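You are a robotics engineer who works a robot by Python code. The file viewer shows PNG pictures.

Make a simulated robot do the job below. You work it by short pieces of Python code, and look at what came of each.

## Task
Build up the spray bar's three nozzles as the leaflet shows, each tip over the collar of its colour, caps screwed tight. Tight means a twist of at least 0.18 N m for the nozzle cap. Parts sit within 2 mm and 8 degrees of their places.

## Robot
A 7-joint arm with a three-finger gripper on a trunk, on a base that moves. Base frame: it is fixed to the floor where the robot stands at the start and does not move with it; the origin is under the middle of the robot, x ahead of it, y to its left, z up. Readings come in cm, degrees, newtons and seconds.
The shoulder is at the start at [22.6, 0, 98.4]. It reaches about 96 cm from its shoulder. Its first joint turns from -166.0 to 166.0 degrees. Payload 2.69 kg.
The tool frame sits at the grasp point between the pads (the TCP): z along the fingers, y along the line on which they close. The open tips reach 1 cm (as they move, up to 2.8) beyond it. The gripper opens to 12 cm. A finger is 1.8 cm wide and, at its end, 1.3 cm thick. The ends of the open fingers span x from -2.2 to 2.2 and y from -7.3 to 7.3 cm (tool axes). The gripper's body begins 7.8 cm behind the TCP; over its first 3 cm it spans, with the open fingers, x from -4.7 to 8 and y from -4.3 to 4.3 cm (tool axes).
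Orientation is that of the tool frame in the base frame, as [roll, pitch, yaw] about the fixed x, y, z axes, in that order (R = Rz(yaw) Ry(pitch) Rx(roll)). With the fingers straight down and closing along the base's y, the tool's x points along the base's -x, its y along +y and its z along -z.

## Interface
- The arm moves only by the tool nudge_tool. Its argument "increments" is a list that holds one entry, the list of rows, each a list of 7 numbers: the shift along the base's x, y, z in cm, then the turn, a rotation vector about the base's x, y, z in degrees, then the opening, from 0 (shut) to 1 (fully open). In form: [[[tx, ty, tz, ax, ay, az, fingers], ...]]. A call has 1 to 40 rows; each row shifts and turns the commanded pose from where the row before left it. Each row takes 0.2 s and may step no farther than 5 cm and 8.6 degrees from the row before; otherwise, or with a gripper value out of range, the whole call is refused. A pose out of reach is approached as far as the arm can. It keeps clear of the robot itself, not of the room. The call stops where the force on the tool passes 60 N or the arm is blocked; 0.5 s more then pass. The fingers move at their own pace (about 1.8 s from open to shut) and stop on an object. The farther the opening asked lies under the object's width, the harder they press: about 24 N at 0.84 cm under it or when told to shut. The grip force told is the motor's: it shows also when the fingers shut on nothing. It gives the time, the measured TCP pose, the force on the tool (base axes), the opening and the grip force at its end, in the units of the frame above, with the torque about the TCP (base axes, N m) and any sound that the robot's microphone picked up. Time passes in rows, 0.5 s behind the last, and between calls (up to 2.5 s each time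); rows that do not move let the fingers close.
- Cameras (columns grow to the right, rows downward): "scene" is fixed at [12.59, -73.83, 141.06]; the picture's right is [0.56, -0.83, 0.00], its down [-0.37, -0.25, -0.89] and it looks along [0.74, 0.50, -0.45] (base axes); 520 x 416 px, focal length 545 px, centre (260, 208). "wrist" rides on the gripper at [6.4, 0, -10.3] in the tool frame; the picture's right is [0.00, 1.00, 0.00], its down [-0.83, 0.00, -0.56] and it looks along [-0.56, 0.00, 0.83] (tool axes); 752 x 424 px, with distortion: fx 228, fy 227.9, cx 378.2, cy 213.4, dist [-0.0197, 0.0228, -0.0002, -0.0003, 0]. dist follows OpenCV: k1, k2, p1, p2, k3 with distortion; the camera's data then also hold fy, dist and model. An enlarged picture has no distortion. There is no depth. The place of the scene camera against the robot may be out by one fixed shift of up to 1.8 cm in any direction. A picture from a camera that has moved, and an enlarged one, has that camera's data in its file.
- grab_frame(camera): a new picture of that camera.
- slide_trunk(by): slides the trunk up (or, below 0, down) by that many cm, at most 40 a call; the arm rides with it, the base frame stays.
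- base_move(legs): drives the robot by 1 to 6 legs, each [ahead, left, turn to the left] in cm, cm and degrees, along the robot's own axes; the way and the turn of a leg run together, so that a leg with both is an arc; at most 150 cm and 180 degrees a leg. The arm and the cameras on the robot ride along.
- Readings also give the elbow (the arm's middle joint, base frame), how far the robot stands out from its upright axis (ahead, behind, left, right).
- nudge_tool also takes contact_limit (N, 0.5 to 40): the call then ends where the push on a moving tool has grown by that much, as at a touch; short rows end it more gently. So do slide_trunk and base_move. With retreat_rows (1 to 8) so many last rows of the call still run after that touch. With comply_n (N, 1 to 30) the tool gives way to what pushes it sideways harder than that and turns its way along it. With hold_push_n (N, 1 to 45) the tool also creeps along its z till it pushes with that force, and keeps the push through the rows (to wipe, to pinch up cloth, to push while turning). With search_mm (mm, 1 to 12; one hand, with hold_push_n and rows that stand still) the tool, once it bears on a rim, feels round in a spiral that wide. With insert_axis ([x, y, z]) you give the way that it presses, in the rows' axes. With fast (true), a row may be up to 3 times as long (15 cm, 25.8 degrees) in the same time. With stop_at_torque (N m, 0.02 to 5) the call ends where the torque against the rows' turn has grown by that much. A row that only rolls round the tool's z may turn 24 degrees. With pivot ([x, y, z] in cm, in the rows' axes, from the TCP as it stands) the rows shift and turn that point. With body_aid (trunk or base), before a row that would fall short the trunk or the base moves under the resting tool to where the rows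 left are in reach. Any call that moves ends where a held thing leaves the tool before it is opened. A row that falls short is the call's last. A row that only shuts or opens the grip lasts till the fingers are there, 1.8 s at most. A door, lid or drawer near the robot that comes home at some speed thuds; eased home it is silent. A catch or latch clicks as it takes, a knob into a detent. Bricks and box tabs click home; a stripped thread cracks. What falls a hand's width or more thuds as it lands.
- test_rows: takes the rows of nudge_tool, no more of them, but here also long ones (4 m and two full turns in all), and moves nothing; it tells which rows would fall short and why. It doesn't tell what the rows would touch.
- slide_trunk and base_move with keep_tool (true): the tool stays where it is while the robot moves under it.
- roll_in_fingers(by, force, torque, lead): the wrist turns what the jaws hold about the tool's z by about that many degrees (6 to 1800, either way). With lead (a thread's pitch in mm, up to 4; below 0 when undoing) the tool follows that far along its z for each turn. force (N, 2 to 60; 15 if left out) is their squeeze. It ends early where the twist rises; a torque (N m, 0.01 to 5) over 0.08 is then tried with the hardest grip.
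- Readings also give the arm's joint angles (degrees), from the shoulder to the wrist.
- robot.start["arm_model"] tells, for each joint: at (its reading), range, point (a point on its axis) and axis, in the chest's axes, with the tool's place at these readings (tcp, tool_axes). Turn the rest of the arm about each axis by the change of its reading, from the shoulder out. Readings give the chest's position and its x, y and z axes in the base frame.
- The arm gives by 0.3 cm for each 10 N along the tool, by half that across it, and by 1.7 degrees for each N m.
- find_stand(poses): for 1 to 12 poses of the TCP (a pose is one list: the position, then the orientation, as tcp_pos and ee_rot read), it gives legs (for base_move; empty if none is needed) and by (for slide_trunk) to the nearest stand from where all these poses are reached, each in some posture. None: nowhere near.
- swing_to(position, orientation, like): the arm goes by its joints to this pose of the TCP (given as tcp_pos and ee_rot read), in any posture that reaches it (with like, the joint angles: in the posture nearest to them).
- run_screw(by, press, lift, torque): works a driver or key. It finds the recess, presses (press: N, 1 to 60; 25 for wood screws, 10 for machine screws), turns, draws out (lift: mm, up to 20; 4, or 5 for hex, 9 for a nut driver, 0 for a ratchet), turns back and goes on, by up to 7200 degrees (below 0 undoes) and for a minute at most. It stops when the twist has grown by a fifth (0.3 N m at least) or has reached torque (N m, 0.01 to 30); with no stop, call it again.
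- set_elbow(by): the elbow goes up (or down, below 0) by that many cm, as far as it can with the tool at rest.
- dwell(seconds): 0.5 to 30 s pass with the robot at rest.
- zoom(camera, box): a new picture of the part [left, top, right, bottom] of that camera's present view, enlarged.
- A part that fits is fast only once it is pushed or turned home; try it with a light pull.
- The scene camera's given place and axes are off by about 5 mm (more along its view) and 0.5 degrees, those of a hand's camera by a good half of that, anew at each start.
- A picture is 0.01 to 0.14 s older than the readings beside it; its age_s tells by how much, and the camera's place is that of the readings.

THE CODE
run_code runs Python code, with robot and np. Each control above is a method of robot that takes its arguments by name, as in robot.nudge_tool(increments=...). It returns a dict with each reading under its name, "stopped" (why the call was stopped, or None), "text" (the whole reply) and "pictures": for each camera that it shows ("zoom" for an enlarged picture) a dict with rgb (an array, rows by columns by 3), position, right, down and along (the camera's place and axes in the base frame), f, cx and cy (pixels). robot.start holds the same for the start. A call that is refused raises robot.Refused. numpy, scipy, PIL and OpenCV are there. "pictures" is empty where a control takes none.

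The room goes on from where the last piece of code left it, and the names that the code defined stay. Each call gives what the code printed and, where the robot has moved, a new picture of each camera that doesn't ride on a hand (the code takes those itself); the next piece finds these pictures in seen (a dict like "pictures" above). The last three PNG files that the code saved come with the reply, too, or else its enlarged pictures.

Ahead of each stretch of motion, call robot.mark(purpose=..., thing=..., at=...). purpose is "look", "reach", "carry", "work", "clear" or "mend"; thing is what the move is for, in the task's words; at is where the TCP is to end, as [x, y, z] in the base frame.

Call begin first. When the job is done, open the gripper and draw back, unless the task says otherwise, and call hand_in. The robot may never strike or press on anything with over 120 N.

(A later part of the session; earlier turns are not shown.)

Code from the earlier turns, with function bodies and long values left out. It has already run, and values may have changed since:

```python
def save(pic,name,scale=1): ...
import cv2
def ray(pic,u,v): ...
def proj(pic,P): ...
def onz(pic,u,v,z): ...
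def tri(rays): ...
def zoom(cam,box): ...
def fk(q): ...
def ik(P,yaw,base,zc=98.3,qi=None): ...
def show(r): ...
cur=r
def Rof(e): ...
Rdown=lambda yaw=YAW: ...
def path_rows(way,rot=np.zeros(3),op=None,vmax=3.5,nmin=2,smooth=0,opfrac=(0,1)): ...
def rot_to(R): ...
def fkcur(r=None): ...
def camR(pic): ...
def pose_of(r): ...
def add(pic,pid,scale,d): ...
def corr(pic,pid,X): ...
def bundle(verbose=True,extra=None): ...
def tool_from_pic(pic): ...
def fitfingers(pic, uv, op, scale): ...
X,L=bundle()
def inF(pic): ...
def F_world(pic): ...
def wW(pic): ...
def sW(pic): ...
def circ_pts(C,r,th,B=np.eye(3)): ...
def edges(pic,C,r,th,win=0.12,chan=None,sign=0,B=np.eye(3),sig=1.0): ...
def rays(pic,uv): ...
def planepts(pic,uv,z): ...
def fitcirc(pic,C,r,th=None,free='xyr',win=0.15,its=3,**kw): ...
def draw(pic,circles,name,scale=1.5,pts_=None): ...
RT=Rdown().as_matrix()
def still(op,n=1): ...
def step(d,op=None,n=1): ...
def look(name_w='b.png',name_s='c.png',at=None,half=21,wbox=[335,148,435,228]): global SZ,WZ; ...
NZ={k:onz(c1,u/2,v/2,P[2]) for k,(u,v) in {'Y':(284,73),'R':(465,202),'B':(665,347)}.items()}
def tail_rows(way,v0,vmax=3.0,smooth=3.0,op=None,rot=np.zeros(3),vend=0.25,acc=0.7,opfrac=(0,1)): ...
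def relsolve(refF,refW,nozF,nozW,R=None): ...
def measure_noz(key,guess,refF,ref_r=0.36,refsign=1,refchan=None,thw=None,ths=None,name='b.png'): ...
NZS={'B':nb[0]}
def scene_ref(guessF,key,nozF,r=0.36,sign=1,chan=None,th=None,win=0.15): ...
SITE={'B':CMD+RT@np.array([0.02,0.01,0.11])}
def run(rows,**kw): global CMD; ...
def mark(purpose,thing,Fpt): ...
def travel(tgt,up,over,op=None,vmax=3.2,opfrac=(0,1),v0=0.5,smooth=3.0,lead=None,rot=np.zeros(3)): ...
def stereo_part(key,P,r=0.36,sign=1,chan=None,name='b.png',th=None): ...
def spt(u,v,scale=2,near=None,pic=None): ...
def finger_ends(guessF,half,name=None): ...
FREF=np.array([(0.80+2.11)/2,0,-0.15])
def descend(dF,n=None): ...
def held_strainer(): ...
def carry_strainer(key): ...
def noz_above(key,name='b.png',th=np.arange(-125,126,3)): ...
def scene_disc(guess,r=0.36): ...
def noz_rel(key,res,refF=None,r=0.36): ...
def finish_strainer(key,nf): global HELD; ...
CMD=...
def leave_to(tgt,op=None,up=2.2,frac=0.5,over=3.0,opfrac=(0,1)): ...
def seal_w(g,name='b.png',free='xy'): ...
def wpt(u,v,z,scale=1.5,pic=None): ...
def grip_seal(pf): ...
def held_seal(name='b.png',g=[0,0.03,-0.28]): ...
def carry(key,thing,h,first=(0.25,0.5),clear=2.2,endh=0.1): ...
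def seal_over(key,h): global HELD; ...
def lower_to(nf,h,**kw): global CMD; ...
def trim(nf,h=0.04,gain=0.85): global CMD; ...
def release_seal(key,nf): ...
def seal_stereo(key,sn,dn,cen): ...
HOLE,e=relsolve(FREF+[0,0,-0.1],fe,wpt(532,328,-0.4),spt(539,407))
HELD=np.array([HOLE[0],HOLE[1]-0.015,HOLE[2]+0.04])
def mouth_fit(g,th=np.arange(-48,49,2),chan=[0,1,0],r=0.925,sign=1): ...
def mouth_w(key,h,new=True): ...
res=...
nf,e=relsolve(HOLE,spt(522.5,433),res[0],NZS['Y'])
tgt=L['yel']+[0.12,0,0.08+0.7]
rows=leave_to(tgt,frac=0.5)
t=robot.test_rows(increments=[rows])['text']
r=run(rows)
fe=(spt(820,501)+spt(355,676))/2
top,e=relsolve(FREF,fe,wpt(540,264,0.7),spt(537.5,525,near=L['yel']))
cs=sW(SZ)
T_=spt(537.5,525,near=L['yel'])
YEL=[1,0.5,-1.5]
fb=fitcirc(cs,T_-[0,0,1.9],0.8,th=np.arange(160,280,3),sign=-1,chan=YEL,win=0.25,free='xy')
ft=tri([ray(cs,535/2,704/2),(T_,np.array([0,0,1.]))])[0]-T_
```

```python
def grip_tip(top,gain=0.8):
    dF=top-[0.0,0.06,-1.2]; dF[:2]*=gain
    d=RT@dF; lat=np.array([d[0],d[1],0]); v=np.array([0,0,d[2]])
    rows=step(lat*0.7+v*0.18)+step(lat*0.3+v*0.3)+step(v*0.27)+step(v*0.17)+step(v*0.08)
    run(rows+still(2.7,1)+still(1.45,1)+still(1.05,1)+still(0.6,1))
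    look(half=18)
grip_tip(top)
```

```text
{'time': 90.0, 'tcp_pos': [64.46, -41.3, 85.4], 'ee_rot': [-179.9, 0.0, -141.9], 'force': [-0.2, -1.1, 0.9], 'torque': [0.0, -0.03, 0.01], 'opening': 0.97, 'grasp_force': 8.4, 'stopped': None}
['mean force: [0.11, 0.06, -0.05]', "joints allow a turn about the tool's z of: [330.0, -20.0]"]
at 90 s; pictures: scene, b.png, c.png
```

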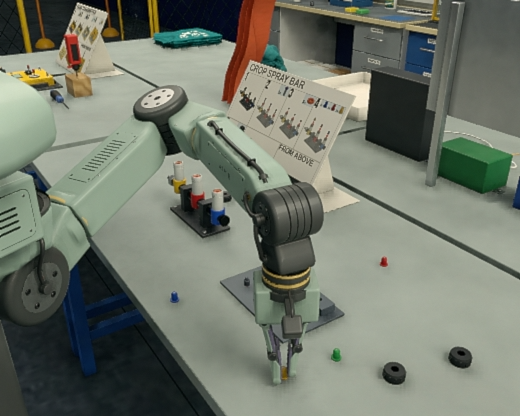

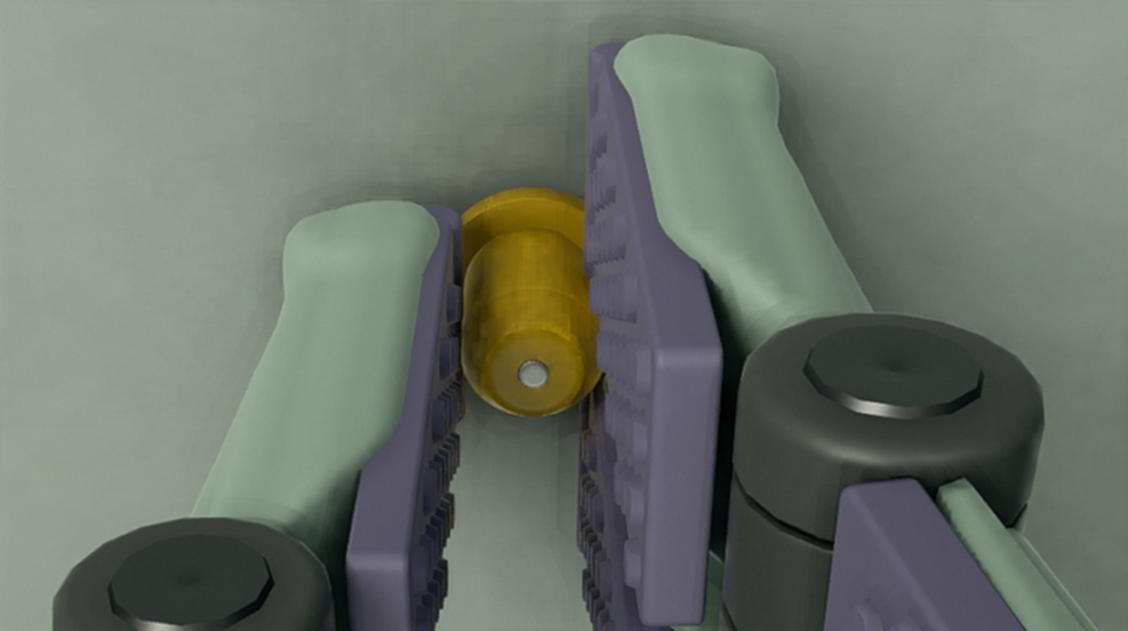

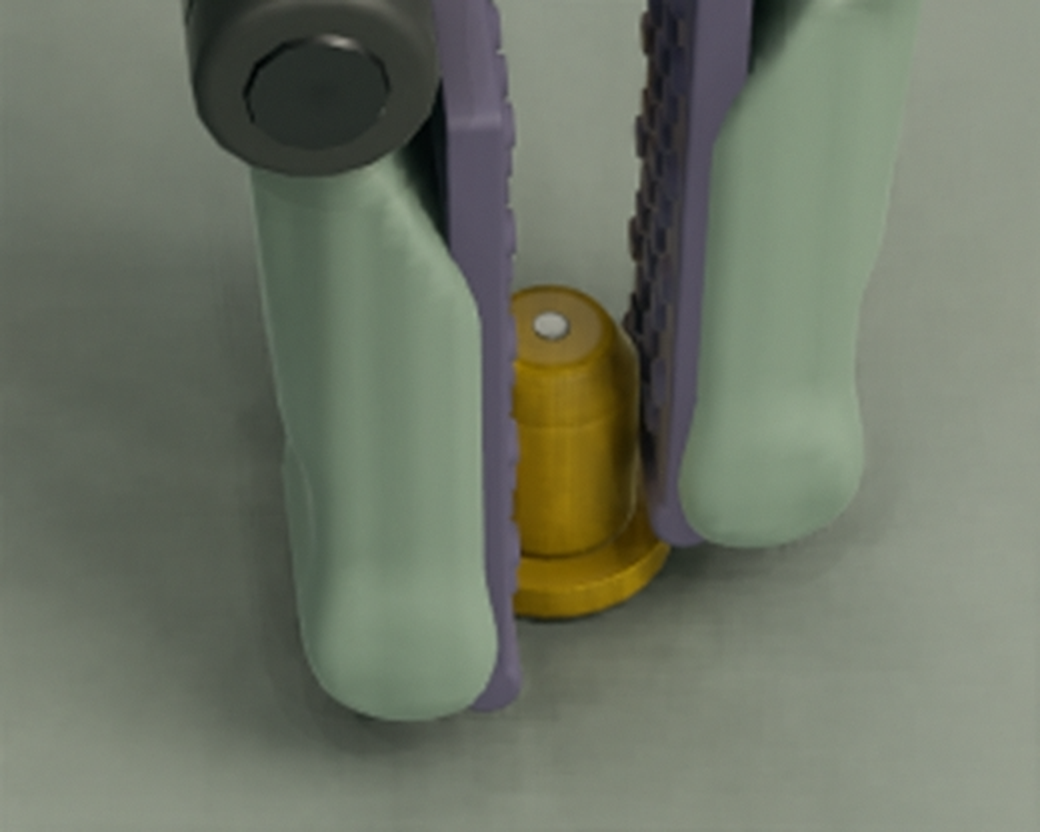

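```python
fe=(spt(678,520)+spt(492,683))/2
TOP,e=relsolve(FREF+[0,0,-0.14],fe,wpt(534,374,-1.2),spt(551,325)); print('top',TOP,e)
HELD=TOP.copy(); HOLE=TOP.copy()
r=carry('Y','yellow tip',1.3,endh=0.25)
def tip_over(key,h,chan,new=True):
    global HELD
    if new: look(at=NZ[key]+[0,0,1.0],half=18)
    q=inF(WZ)
    res=mouth_fit([HELD[0],HELD[1],h],th=np.arange(-34,35,2),chan=[0,0,1]); print('mouth',res)
    fl=fitcirc(q,[TOP[0],TOP[1],TOP[2]+1.68],0.805,th=np.arange(-32,33,2),sign=-1,chan=chan,win=0.1,free='xy'); print('flange',fl)
    draw(q,[(res[0],res[1]),(fl[0],0.805),(TOP,0.12)],'b.png'); return res,fl
res,fl=tip_over('Y',1.3,[0,0,-1])
```

```text
top [ 0.0031132   0.07637768 -1.2025821 ] 0.013211340875560751
B least height 3.5
R least height 3.47
Y least height 1.3
{'time': 95.5, 'tcp_pos': [98.1, 8.4, 96.94], 'ee_rot': [-179.9, 0.0, -141.9], 'force': [-0.5, 0.6, -0.1], 'torque': [0.02, 0.03, 0.0], 'opening': 0.97, 'grasp_force': 8.3, 'stopped': None}
["joints allow a turn about the tool's z of: [230.0, -120.0]"]
mouth (array([0.02761647, 0.0727376 , 1.3       ]), 0.925, np.float64(0.0028626638755145373), 34)
flange (array([-0.03877396,  0.0587693 ,  0.4774179 ]), 0.805, np.float64(0.0025879096880331853), 24)
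at 96 s; pictures: scene, c.png, b.png
```

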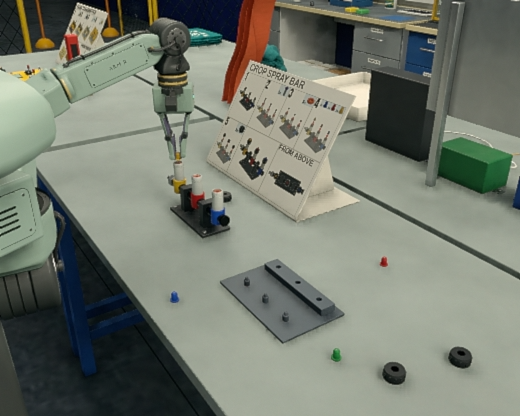

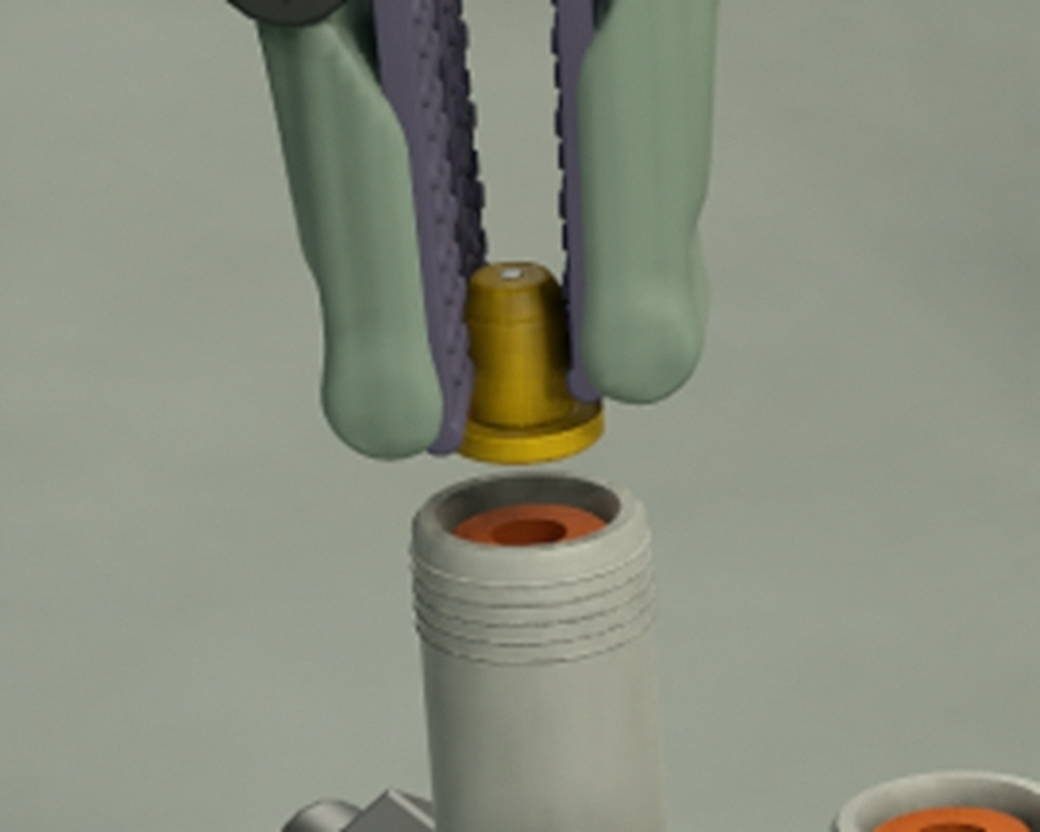

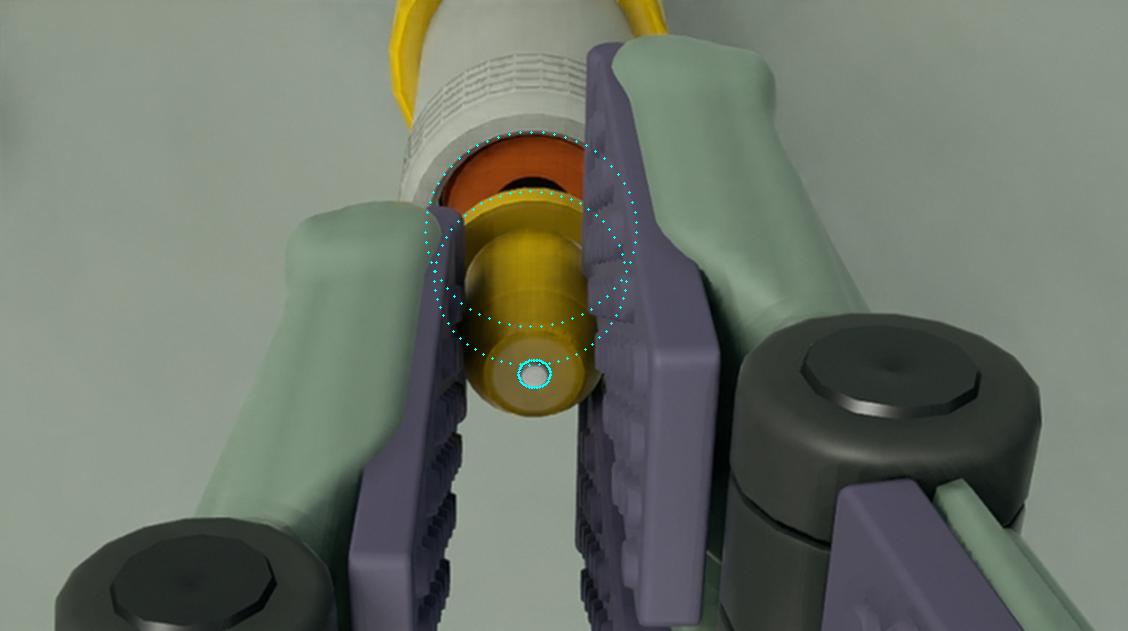

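```python
nf,e=relsolve(TOP,spt(511.5,273),res[0],NZS['Y']); print(nf,e,nf-HELD)
def seat_tip(key,nf,gain=0.65):
    global CMD
    dF=np.array([(nf[0]-HELD[0])*gain,(nf[1]-HELD[1])*gain,nf[2]-(TOP[2]+1.72-0.25)-0.0]); print(dF)
    d=RT@dF; lat=np.array([d[0],d[1],0]); v=np.array([0,0,d[2]]); c0=CMD.copy()
    rows=step(lat*0.7+v*0.22)+step(lat*0.3+v*0.28)+step(v*0.2)+step(v*0.14)+step(v*0.09)+step(v*0.07)
    r=run(rows,contact_limit=2.5)
    if r['stopped']: print('cmd',CMD,c0+d)
    look(at=NZ[key]+[0,0,1.0],half=18)
    res=mouth_fit([HELD[0],HELD[1],0.25],th=np.arange(-30,31,2),chan=[0,0,1]); print('mouth',res)
    draw(inF(WZ),[(res[0],res[1]),(TOP,0.12)],'b.png'); return res
assert np.linalg.norm((nf-HELD)[:2])<0.12
res=seat_tip('Y',nf)
```

```text
[0.02433719 0.07530205 1.30789472] 0.00925980049487407 [ 2.12239822e-02 -1.07563344e-03  2.51047682e+00]
[ 1.37955884e-02 -6.99161739e-04  1.04047682e+00]
{'time': 97.4, 'tcp_pos': [98.29, 8.35, 95.94], 'ee_rot': [-179.9, 0.0, -141.9], 'force': [0.0, -0.4, 0.2], 'torque': [-0.02, 0.02, 0.0], 'opening': 0.97, 'grasp_force': 8.1, 'stopped': "stopped in row 6: the force on the tool changed by as much as was asked; the commanded pose now lies on the row's line, as far along as the tool got"}
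["joints allow a turn about the tool's z of: [230.0, -120.0]", "stopped in row 6: the force on the tool changed by as much as was asked; the commanded pose now lies on the row's line, as far along as the tool got"]
cmd [98.62136389  8.07642396 93.07082077] [98.52861958  8.04667985 92.99540989]
mouth (array([0.03568167, 0.06452474, 0.25      ]), 0.925, np.float64(0.0019481450030941483), 30)
at 97 s; pictures: scene, c.png, b.png
```

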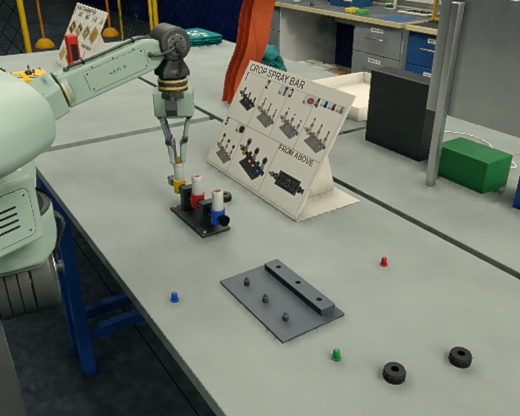

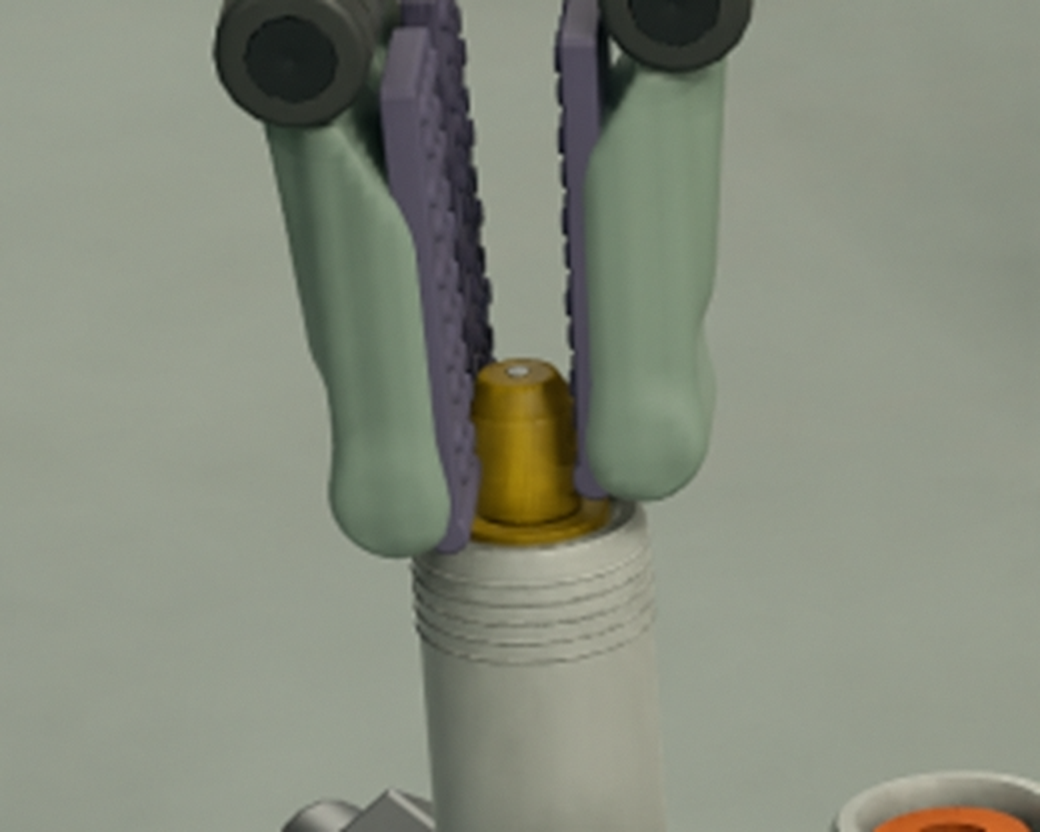

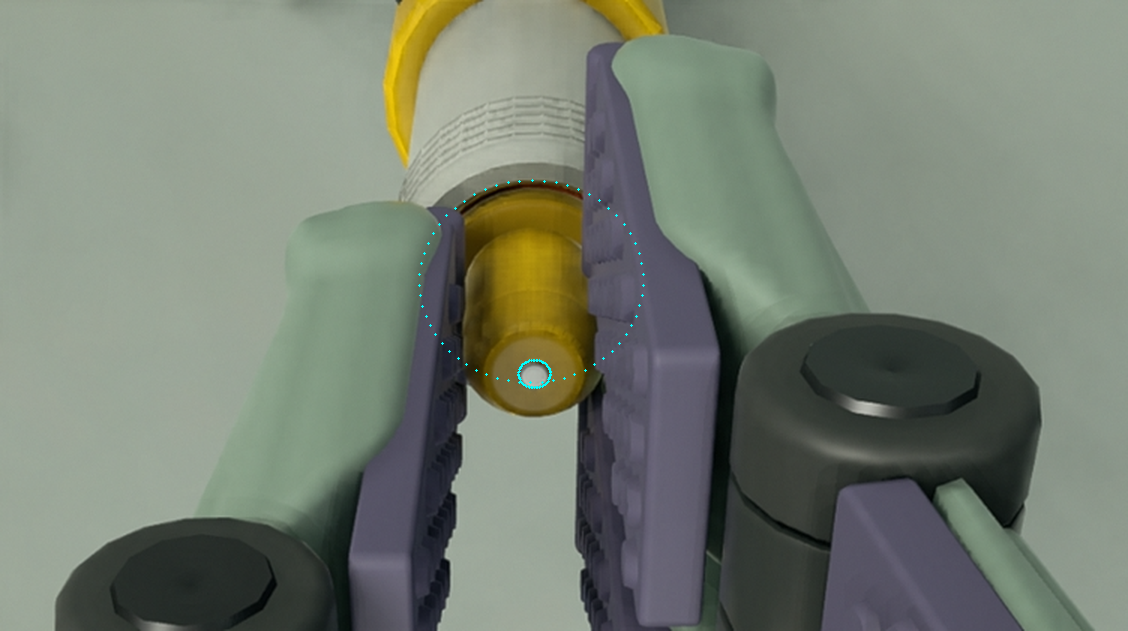

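```python
CMD=np.array([98.52861958,8.04667985,93.01])
nf,e=relsolve(TOP,spt(518,370.5),res[0],NZS['Y']); print(nf,e,nf-HELD)
def release_tip(key,thing):
    robot.mark(purpose='clear',thing=thing,at=list(cur['tcp_pos']))
    run(still(2.7,1))
    look('a.png',None,at=NZ[key]+[0,0,1.0],half=18); save(SZ,'d.png',1)
release_tip('Y','yellow tip')
```

```text
[0.02172814 0.06828445 0.27926649] 0.012822937772952514 [ 0.01861494 -0.00809323  1.48184858]
{'time': 98.1, 'tcp_pos': [98.29, 8.35, 95.94], 'ee_rot': [-179.9, 0.0, -141.9], 'force': [0.4, 0.2, 0.1], 'torque': [0.01, 0.01, 0.02], 'opening': 2.72, 'grasp_force': 0.0, 'stopped': None}
['mean force: [-0.11, -0.08, 0.2]', "joints allow a turn about the tool's z of: [230.0, -120.0]"]
at 98 s; pictures: scene, a.png, d.png
```

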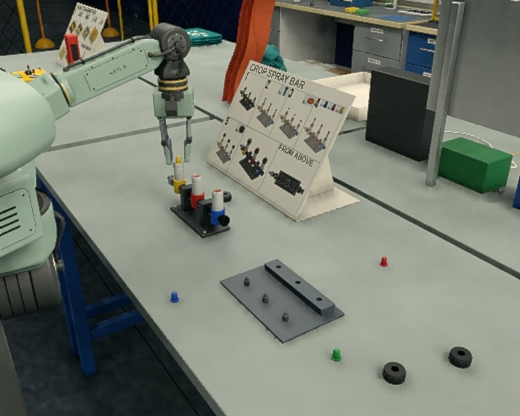

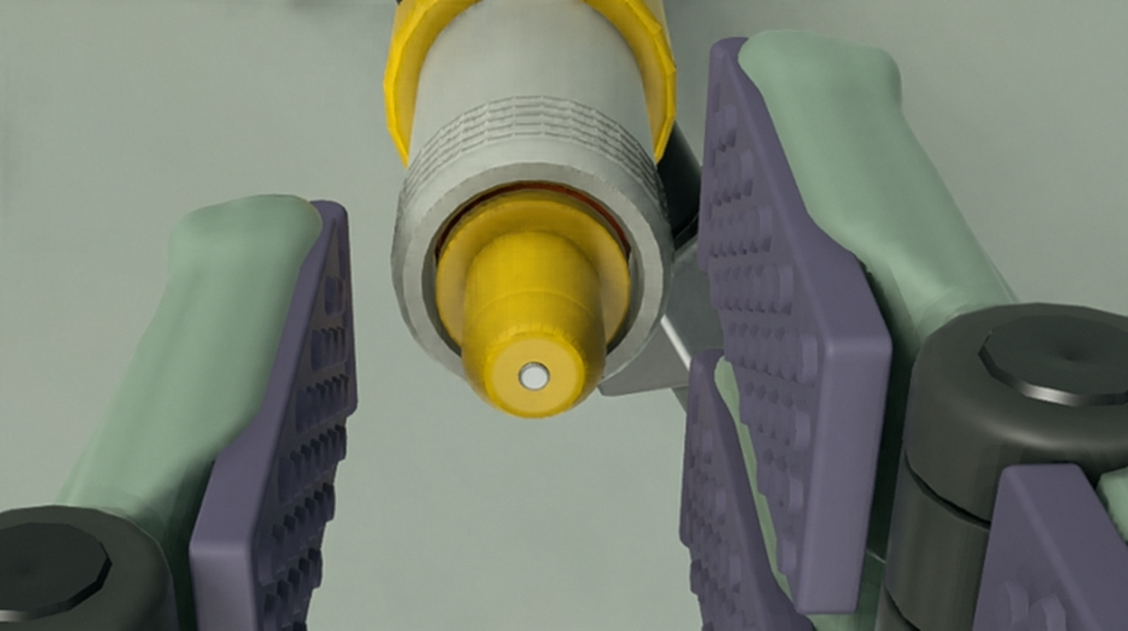

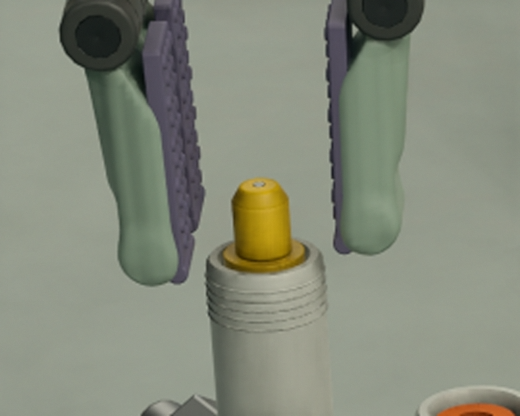

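```python
tgt=np.array([L['red'][0]+0.1,L['red'][1],83.75+0.9])
mark('reach','red tip',tgt-[0,0,2.1])
def leave_up(tgt,op=None,up=3.8,frac=0.45,over=3.0,rot=np.zeros(3),opfrac=(0,1)):
    d=np.array(tgt)-CMD
    rows=tail_rows([[0,0,up],[d[0]*frac,d[1]*frac,up-0.3],d+[0,0,over],d],v0=0.5,vmax=3.4,smooth=[1.9,4,3.0],op=op,opfrac=opfrac,rot=rot)
    c=CMD+np.cumsum(np.array(rows)[:,:3],0)
    print((c[:4]-CMD).round(2).tolist())
    for k in SITE:
        m=np.linalg.norm(c[:,:2]-SITE[k][:2],axis=1)<5
        if m.any(): print(k,'least height',(c[m,2]-SITE[k][2]).min().round(2))
    t=robot.test_rows(increments=[rows])['text']; print(t); assert 'every row' in t
    return rows
r=run(leave_up(tgt)); print(r['joint angles'],r['elbow'],r['chest position'])
look(half=18)
```

```text
[[0.0, 0.0, 0.49], [0.0, 0.0, 1.66], [0.03, -0.54, 3.38], [0.16, -3.0, 3.76]]
R least height 3.91
Y least height 0.76
every row is in reach
{'time': 102.8, 'tcp_pos': [100.7, -41.41, 87.66], 'ee_rot': [-179.9, 0.0, -141.9], 'force': [-0.4, 0.0, 0.3], 'torque': [0.03, -0.01, -0.01], 'opening': 2.72, 'grasp_force': 0.0, 'stopped': None}
["joints allow a turn about the tool's z of: [270.0, -70.0]"]
[-2.3, 103.5, 90.3, 62.2, -102.1, -96.0, -98.4] [79.96, -11.94, 106.52] [34.9, -9.89, 98.19]
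at 103 s; pictures: scene, b.png, c.png
```

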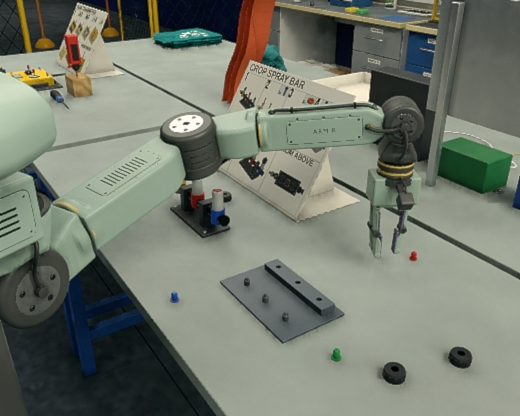

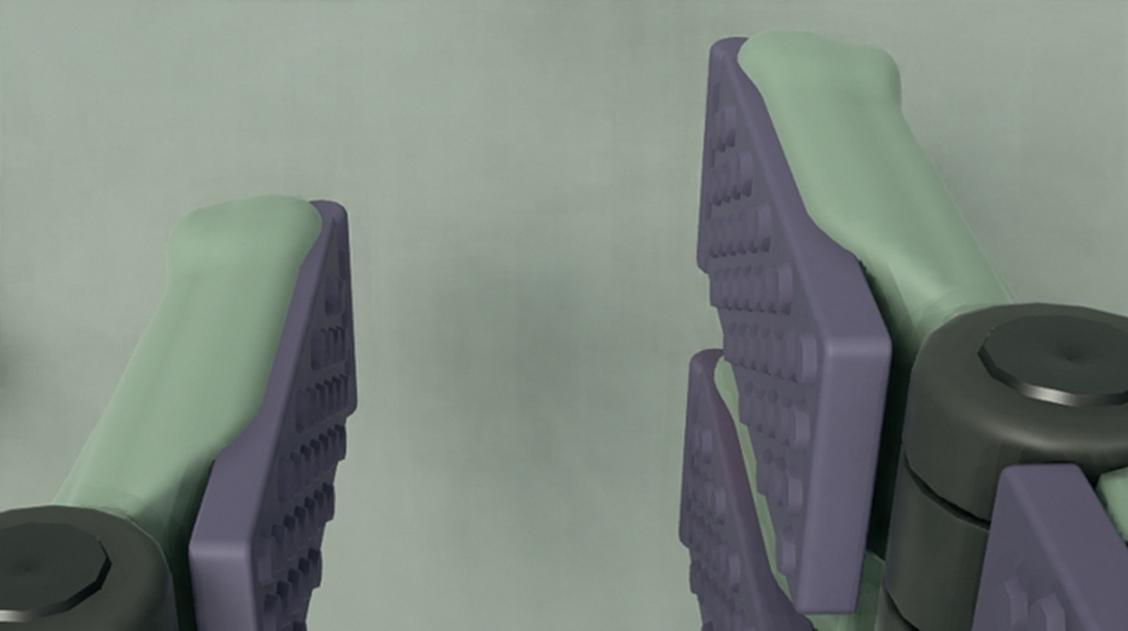

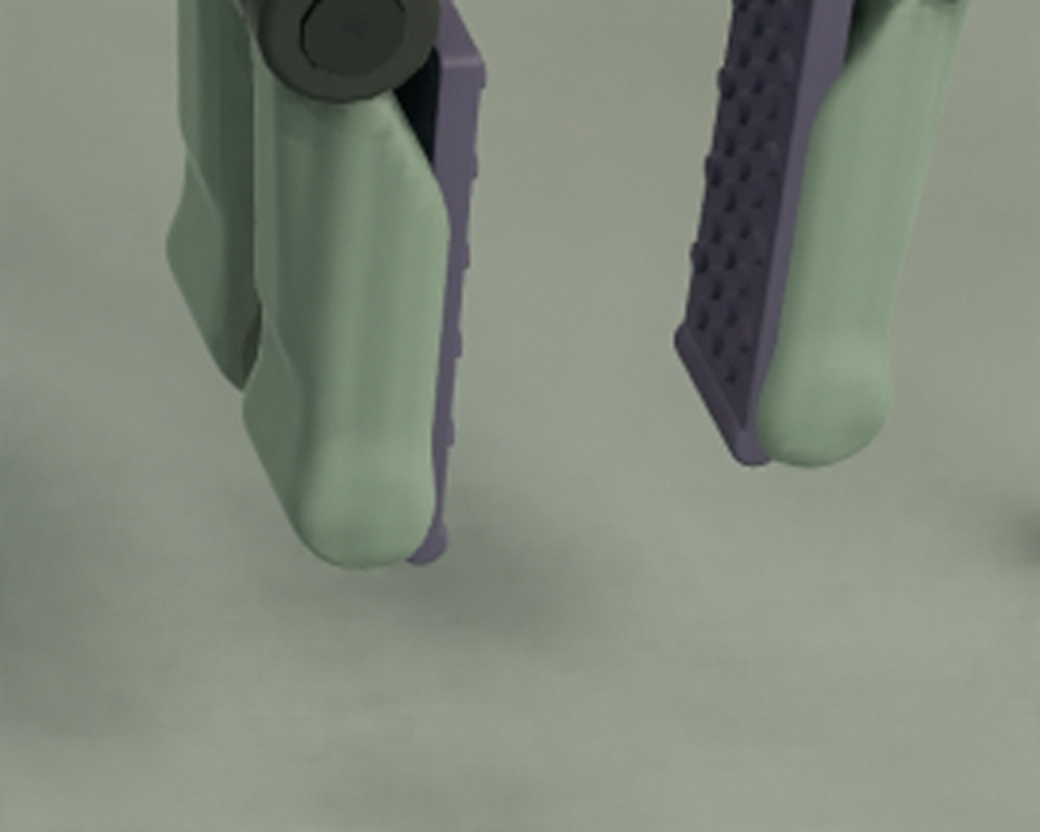

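```python
wf=robot.grab_frame(camera='wrist')['pictures']['wrist']; save(wf,'a.png',1.5)
rs=zoom('scene',[365,225,435,281]); save(rs,'b.png',2)
full=robot.grab_frame(camera='scene')['pictures']['scene']; save(full,'c.png',2)
print(r['text'])
```

```text
time: 102.8
tcp_pos: [100.7, -41.41, 87.66]
ee_rot: [-179.9, 0.0, -141.9]
force: [-0.4, 0.0, 0.3]
torque: [0.03, -0.01, -0.01]
opening: 2.72
grasp_force: 0.0
joint angles: [-2.3, 103.5, 90.3, 62.2, -102.1, -96.0, -98.4]
elbow: [79.96, -11.94, 106.52]
joints allow a turn about the tool's z of: [270.0, -70.0]
trunk travel left (down, up): [-56.2, 5.2]
robot x, y, heading: [22.25, -9.98, 0.0]
stands out: [83.2, 30.6, 30.6, 37.9]
chest position: [34.9, -9.89, 98.19]
chest axes: [[1.0, 0.0012, 0.0], [-0.0012, 1.0, 0.0], [0.0, 0.0, 1.0]]
at 103 s; pictures: a.png, b.png, c.png
```

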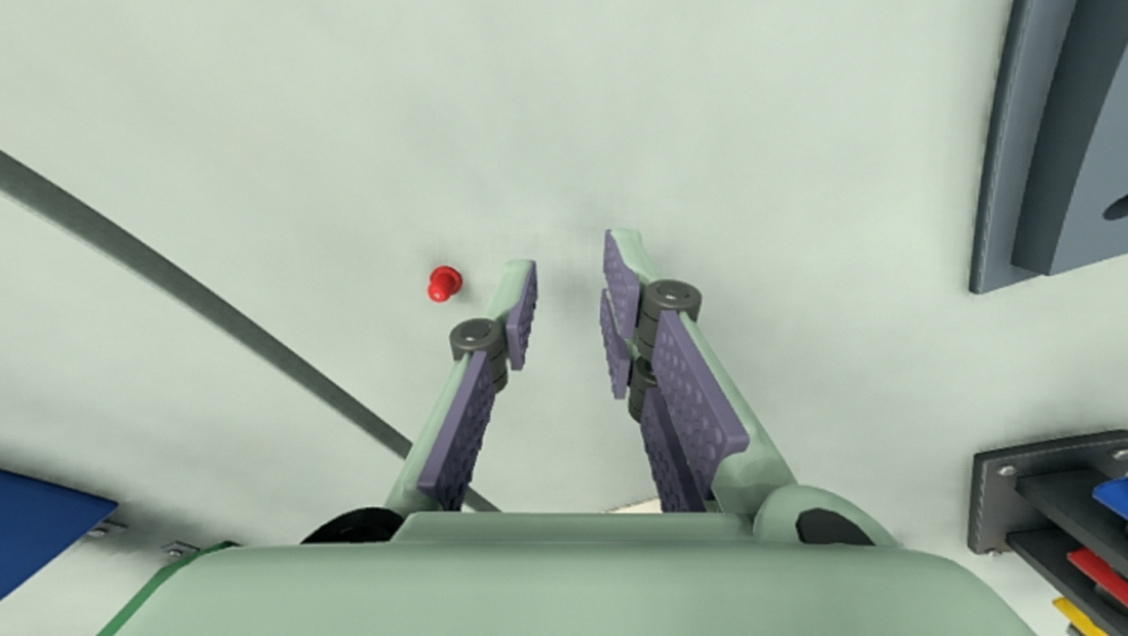

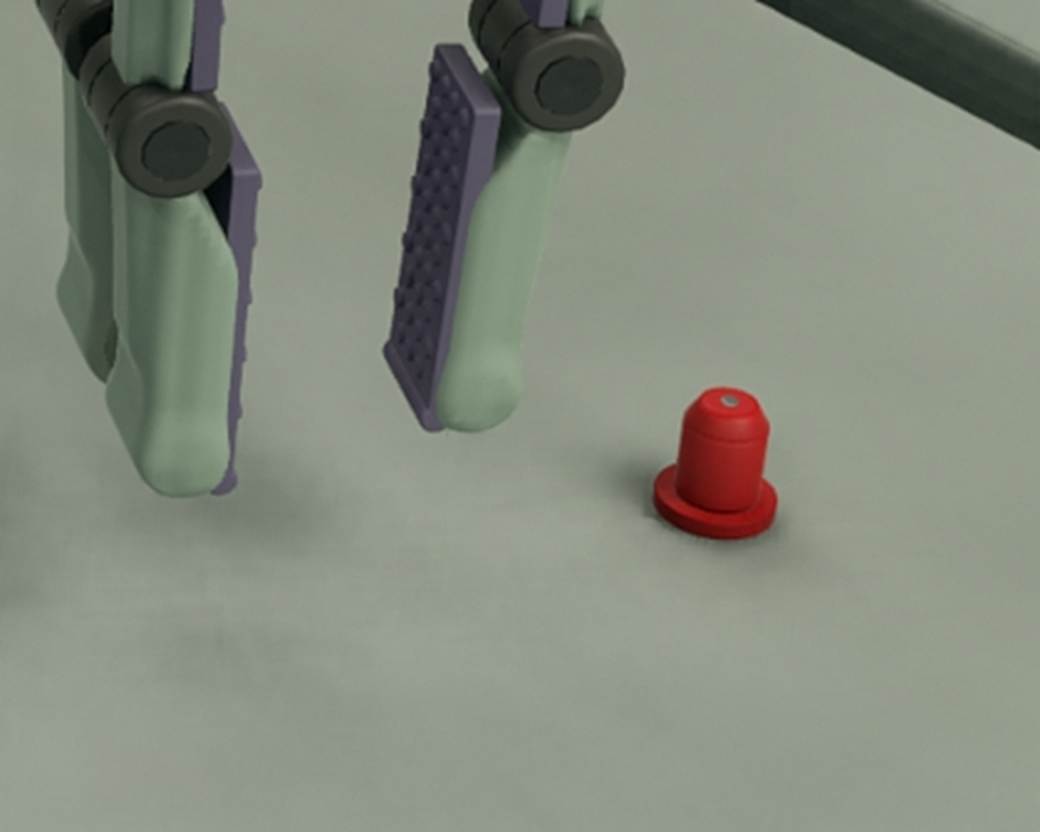

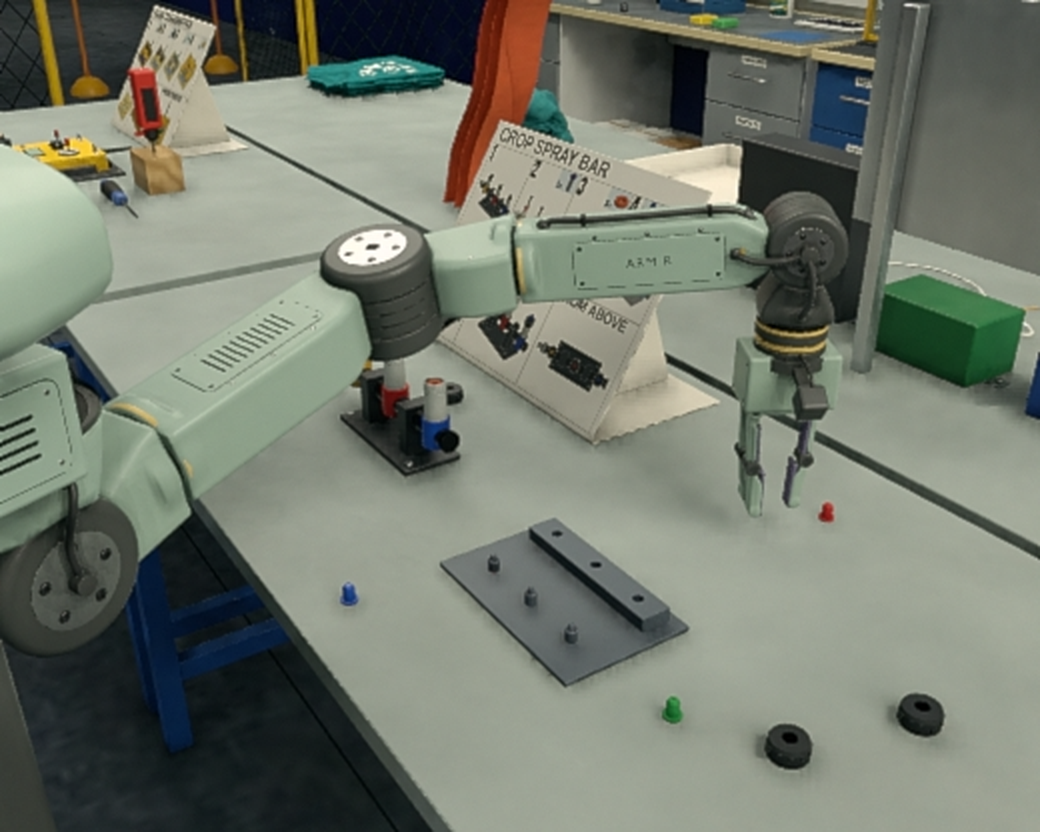

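```python
wr=zoom('wrist',[275,168,320,210]); save(wr,'a.png',1.5)
fe=(spt(752,447)+spt(427,544))/2
im=np.asarray(wr['rgb'],float); m=(im[...,1]>0.7*im[...,0])
n_,lab,st,cen=cv2.connectedComponentsWithStats(m.astype(np.uint8)); print([(st[j,4],cen[j].round(1)) for j in range(1,n_) if 30<st[j,4]<2000])
j=[j for j in range(1,n_) if 30<st[j,4]<2000][0]
top,e=relsolve(FREF,fe,wpt(cen[j][0],cen[j][1],0.9,scale=1,pic=wr),spt(729.5,401,pic=rs,near=CMD+[5,-3,-1])); print(top,e,CMD+RT@top)
d=RT@(top-[0,0.06,-1.2])
print(robot.test_rows(increments=[[[float(d[0]),float(d[1]),0,0,0,0,2.7/12],[0,0,float(d[2]),0,0,0,2.7/12]]])['text'])
print(ik(np.array(cur['tcp_pos'])+d,-142,[22.4,-10,0],qi=np.array(cur['joint angles'])))
```

```text
[(np.int32(708), array([312.6, 291.8]))]
[-1.38164235 -6.3359809   1.03770214] 0.01808411218189176 [106.14002901 -45.91100196  83.61229786]
every row is in reach
(array([  14.94470745,  101.58369561,   99.69031159,   30.89268987,
       -104.21405877,  -95.02016363,  -83.48377847]), np.float64(5.13645227629377e-05), array([ 78.19454304, -22.48128867, 104.94379974]))
at 103 s; pictures: scene, a.png
```

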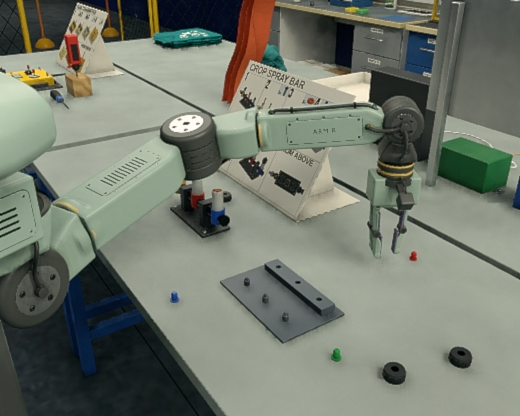

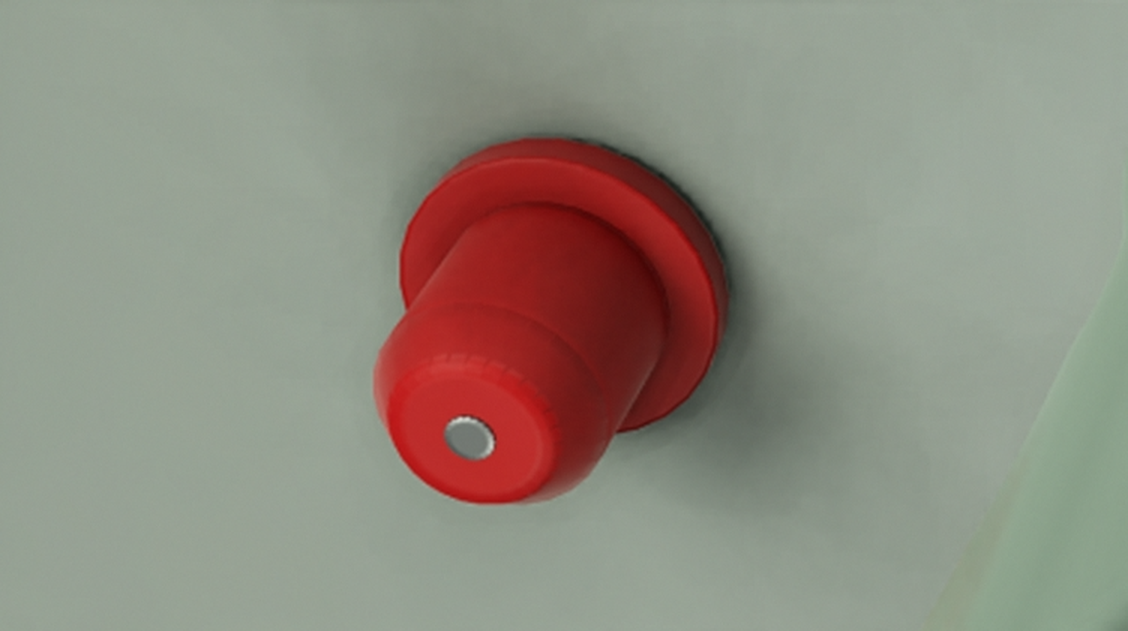

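```python
RED=CMD+RT@top
mark('reach','red tip',RED-[0,0,1.2])
d=RED+[0,0,0.8]-RT@np.array([0,0.06,0])-CMD
r=run(tail_rows([[d[0]*0.6,d[1]*0.6,0.2],d],v0=0.4,vmax=1.6,smooth=2,acc=0.5)); print(r['joint angles'],r['chest position'])
look(half=18)
```

```text
{'time': 104.7, 'tcp_pos': [105.67, -45.62, 87.41], 'ee_rot': [-179.9, -0.1, -142.1], 'force': [0.6, -0.2, 0.5], 'torque': [0.02, -0.01, 0.02], 'opening': 2.72, 'grasp_force': 0.0, 'stopped': None}
["joints allow a turn about the tool's z of: [250.0, -90.0]"]
[16.4, 101.1, 92.6, 27.8, -97.6, -98.6, -82.4] [34.9, -9.9, 98.18]
at 105 s; pictures: scene, b.png, c.png
```

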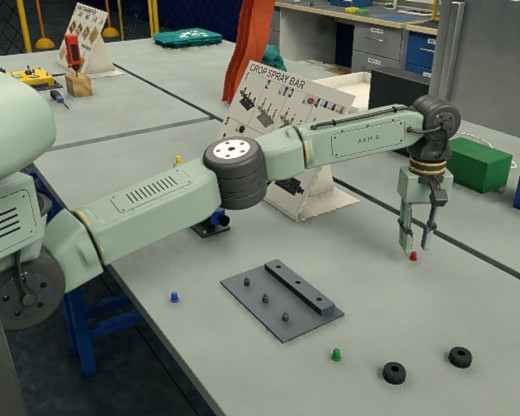

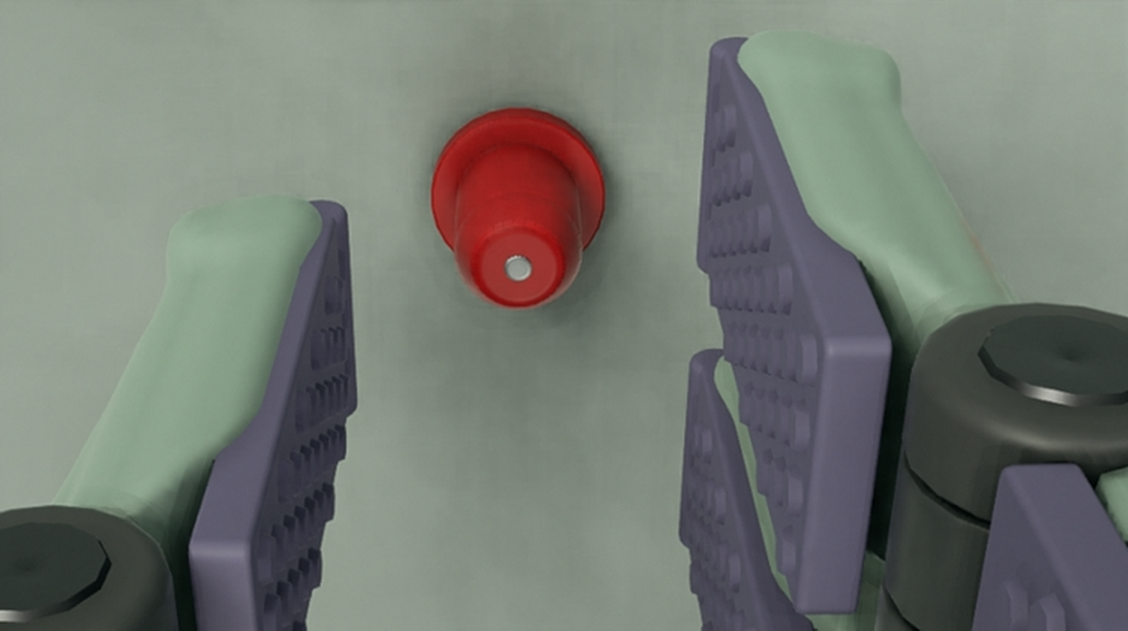

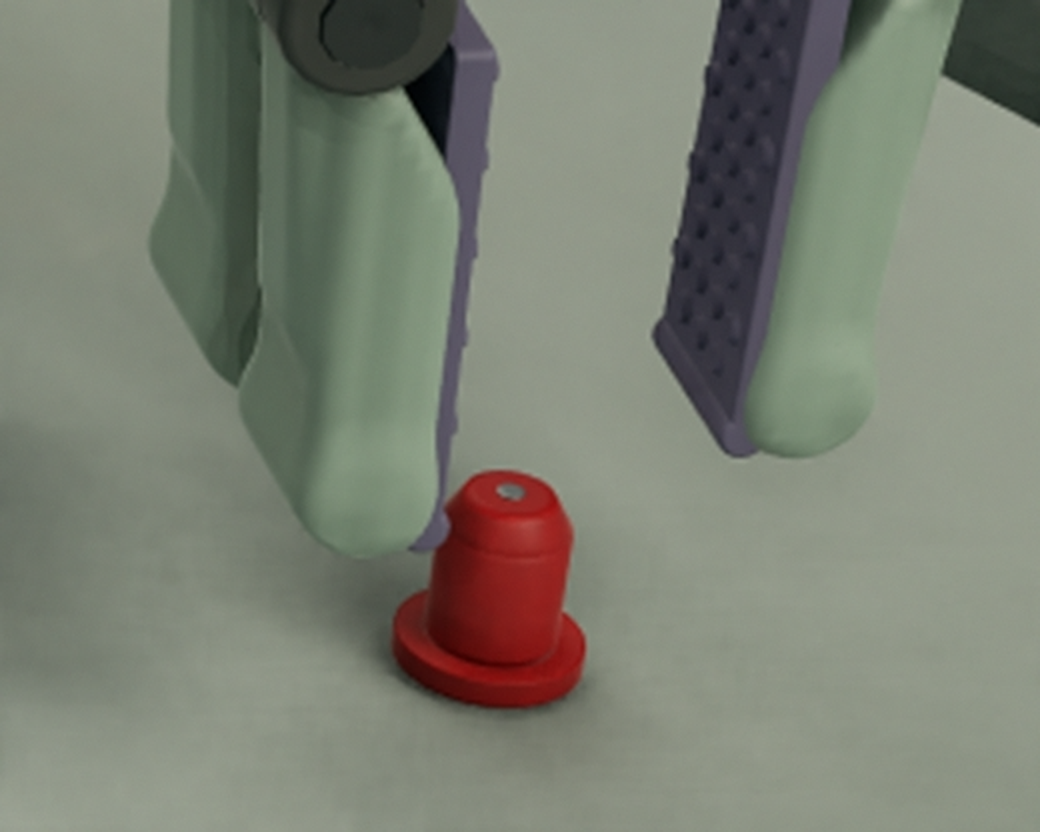

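```python
fe=(spt(739,438)+spt(429,530))/2
top,e=relsolve(FREF,fe,wpt(518,268.5,0.8),spt(510,492)); print('top',top,e)
assert abs(top[2]-0.8)<0.2
grip_tip(top)
```

```text
top [-0.13628466 -0.04038058  0.91384829] 0.01759017447093214
{'time': 107.6, 'tcp_pos': [105.87, -45.72, 85.29], 'ee_rot': [-179.8, 0.0, -142.1], 'force': [0.2, 0.3, -0.4], 'torque': [-0.01, 0.0, 0.02], 'opening': 0.97, 'grasp_force': 13.3, 'stopped': None}
['mean force: [0.11, -0.12, -0.07]', "joints allow a turn about the tool's z of: [250.0, -90.0]"]
at 108 s; pictures: scene, b.png, c.png
```

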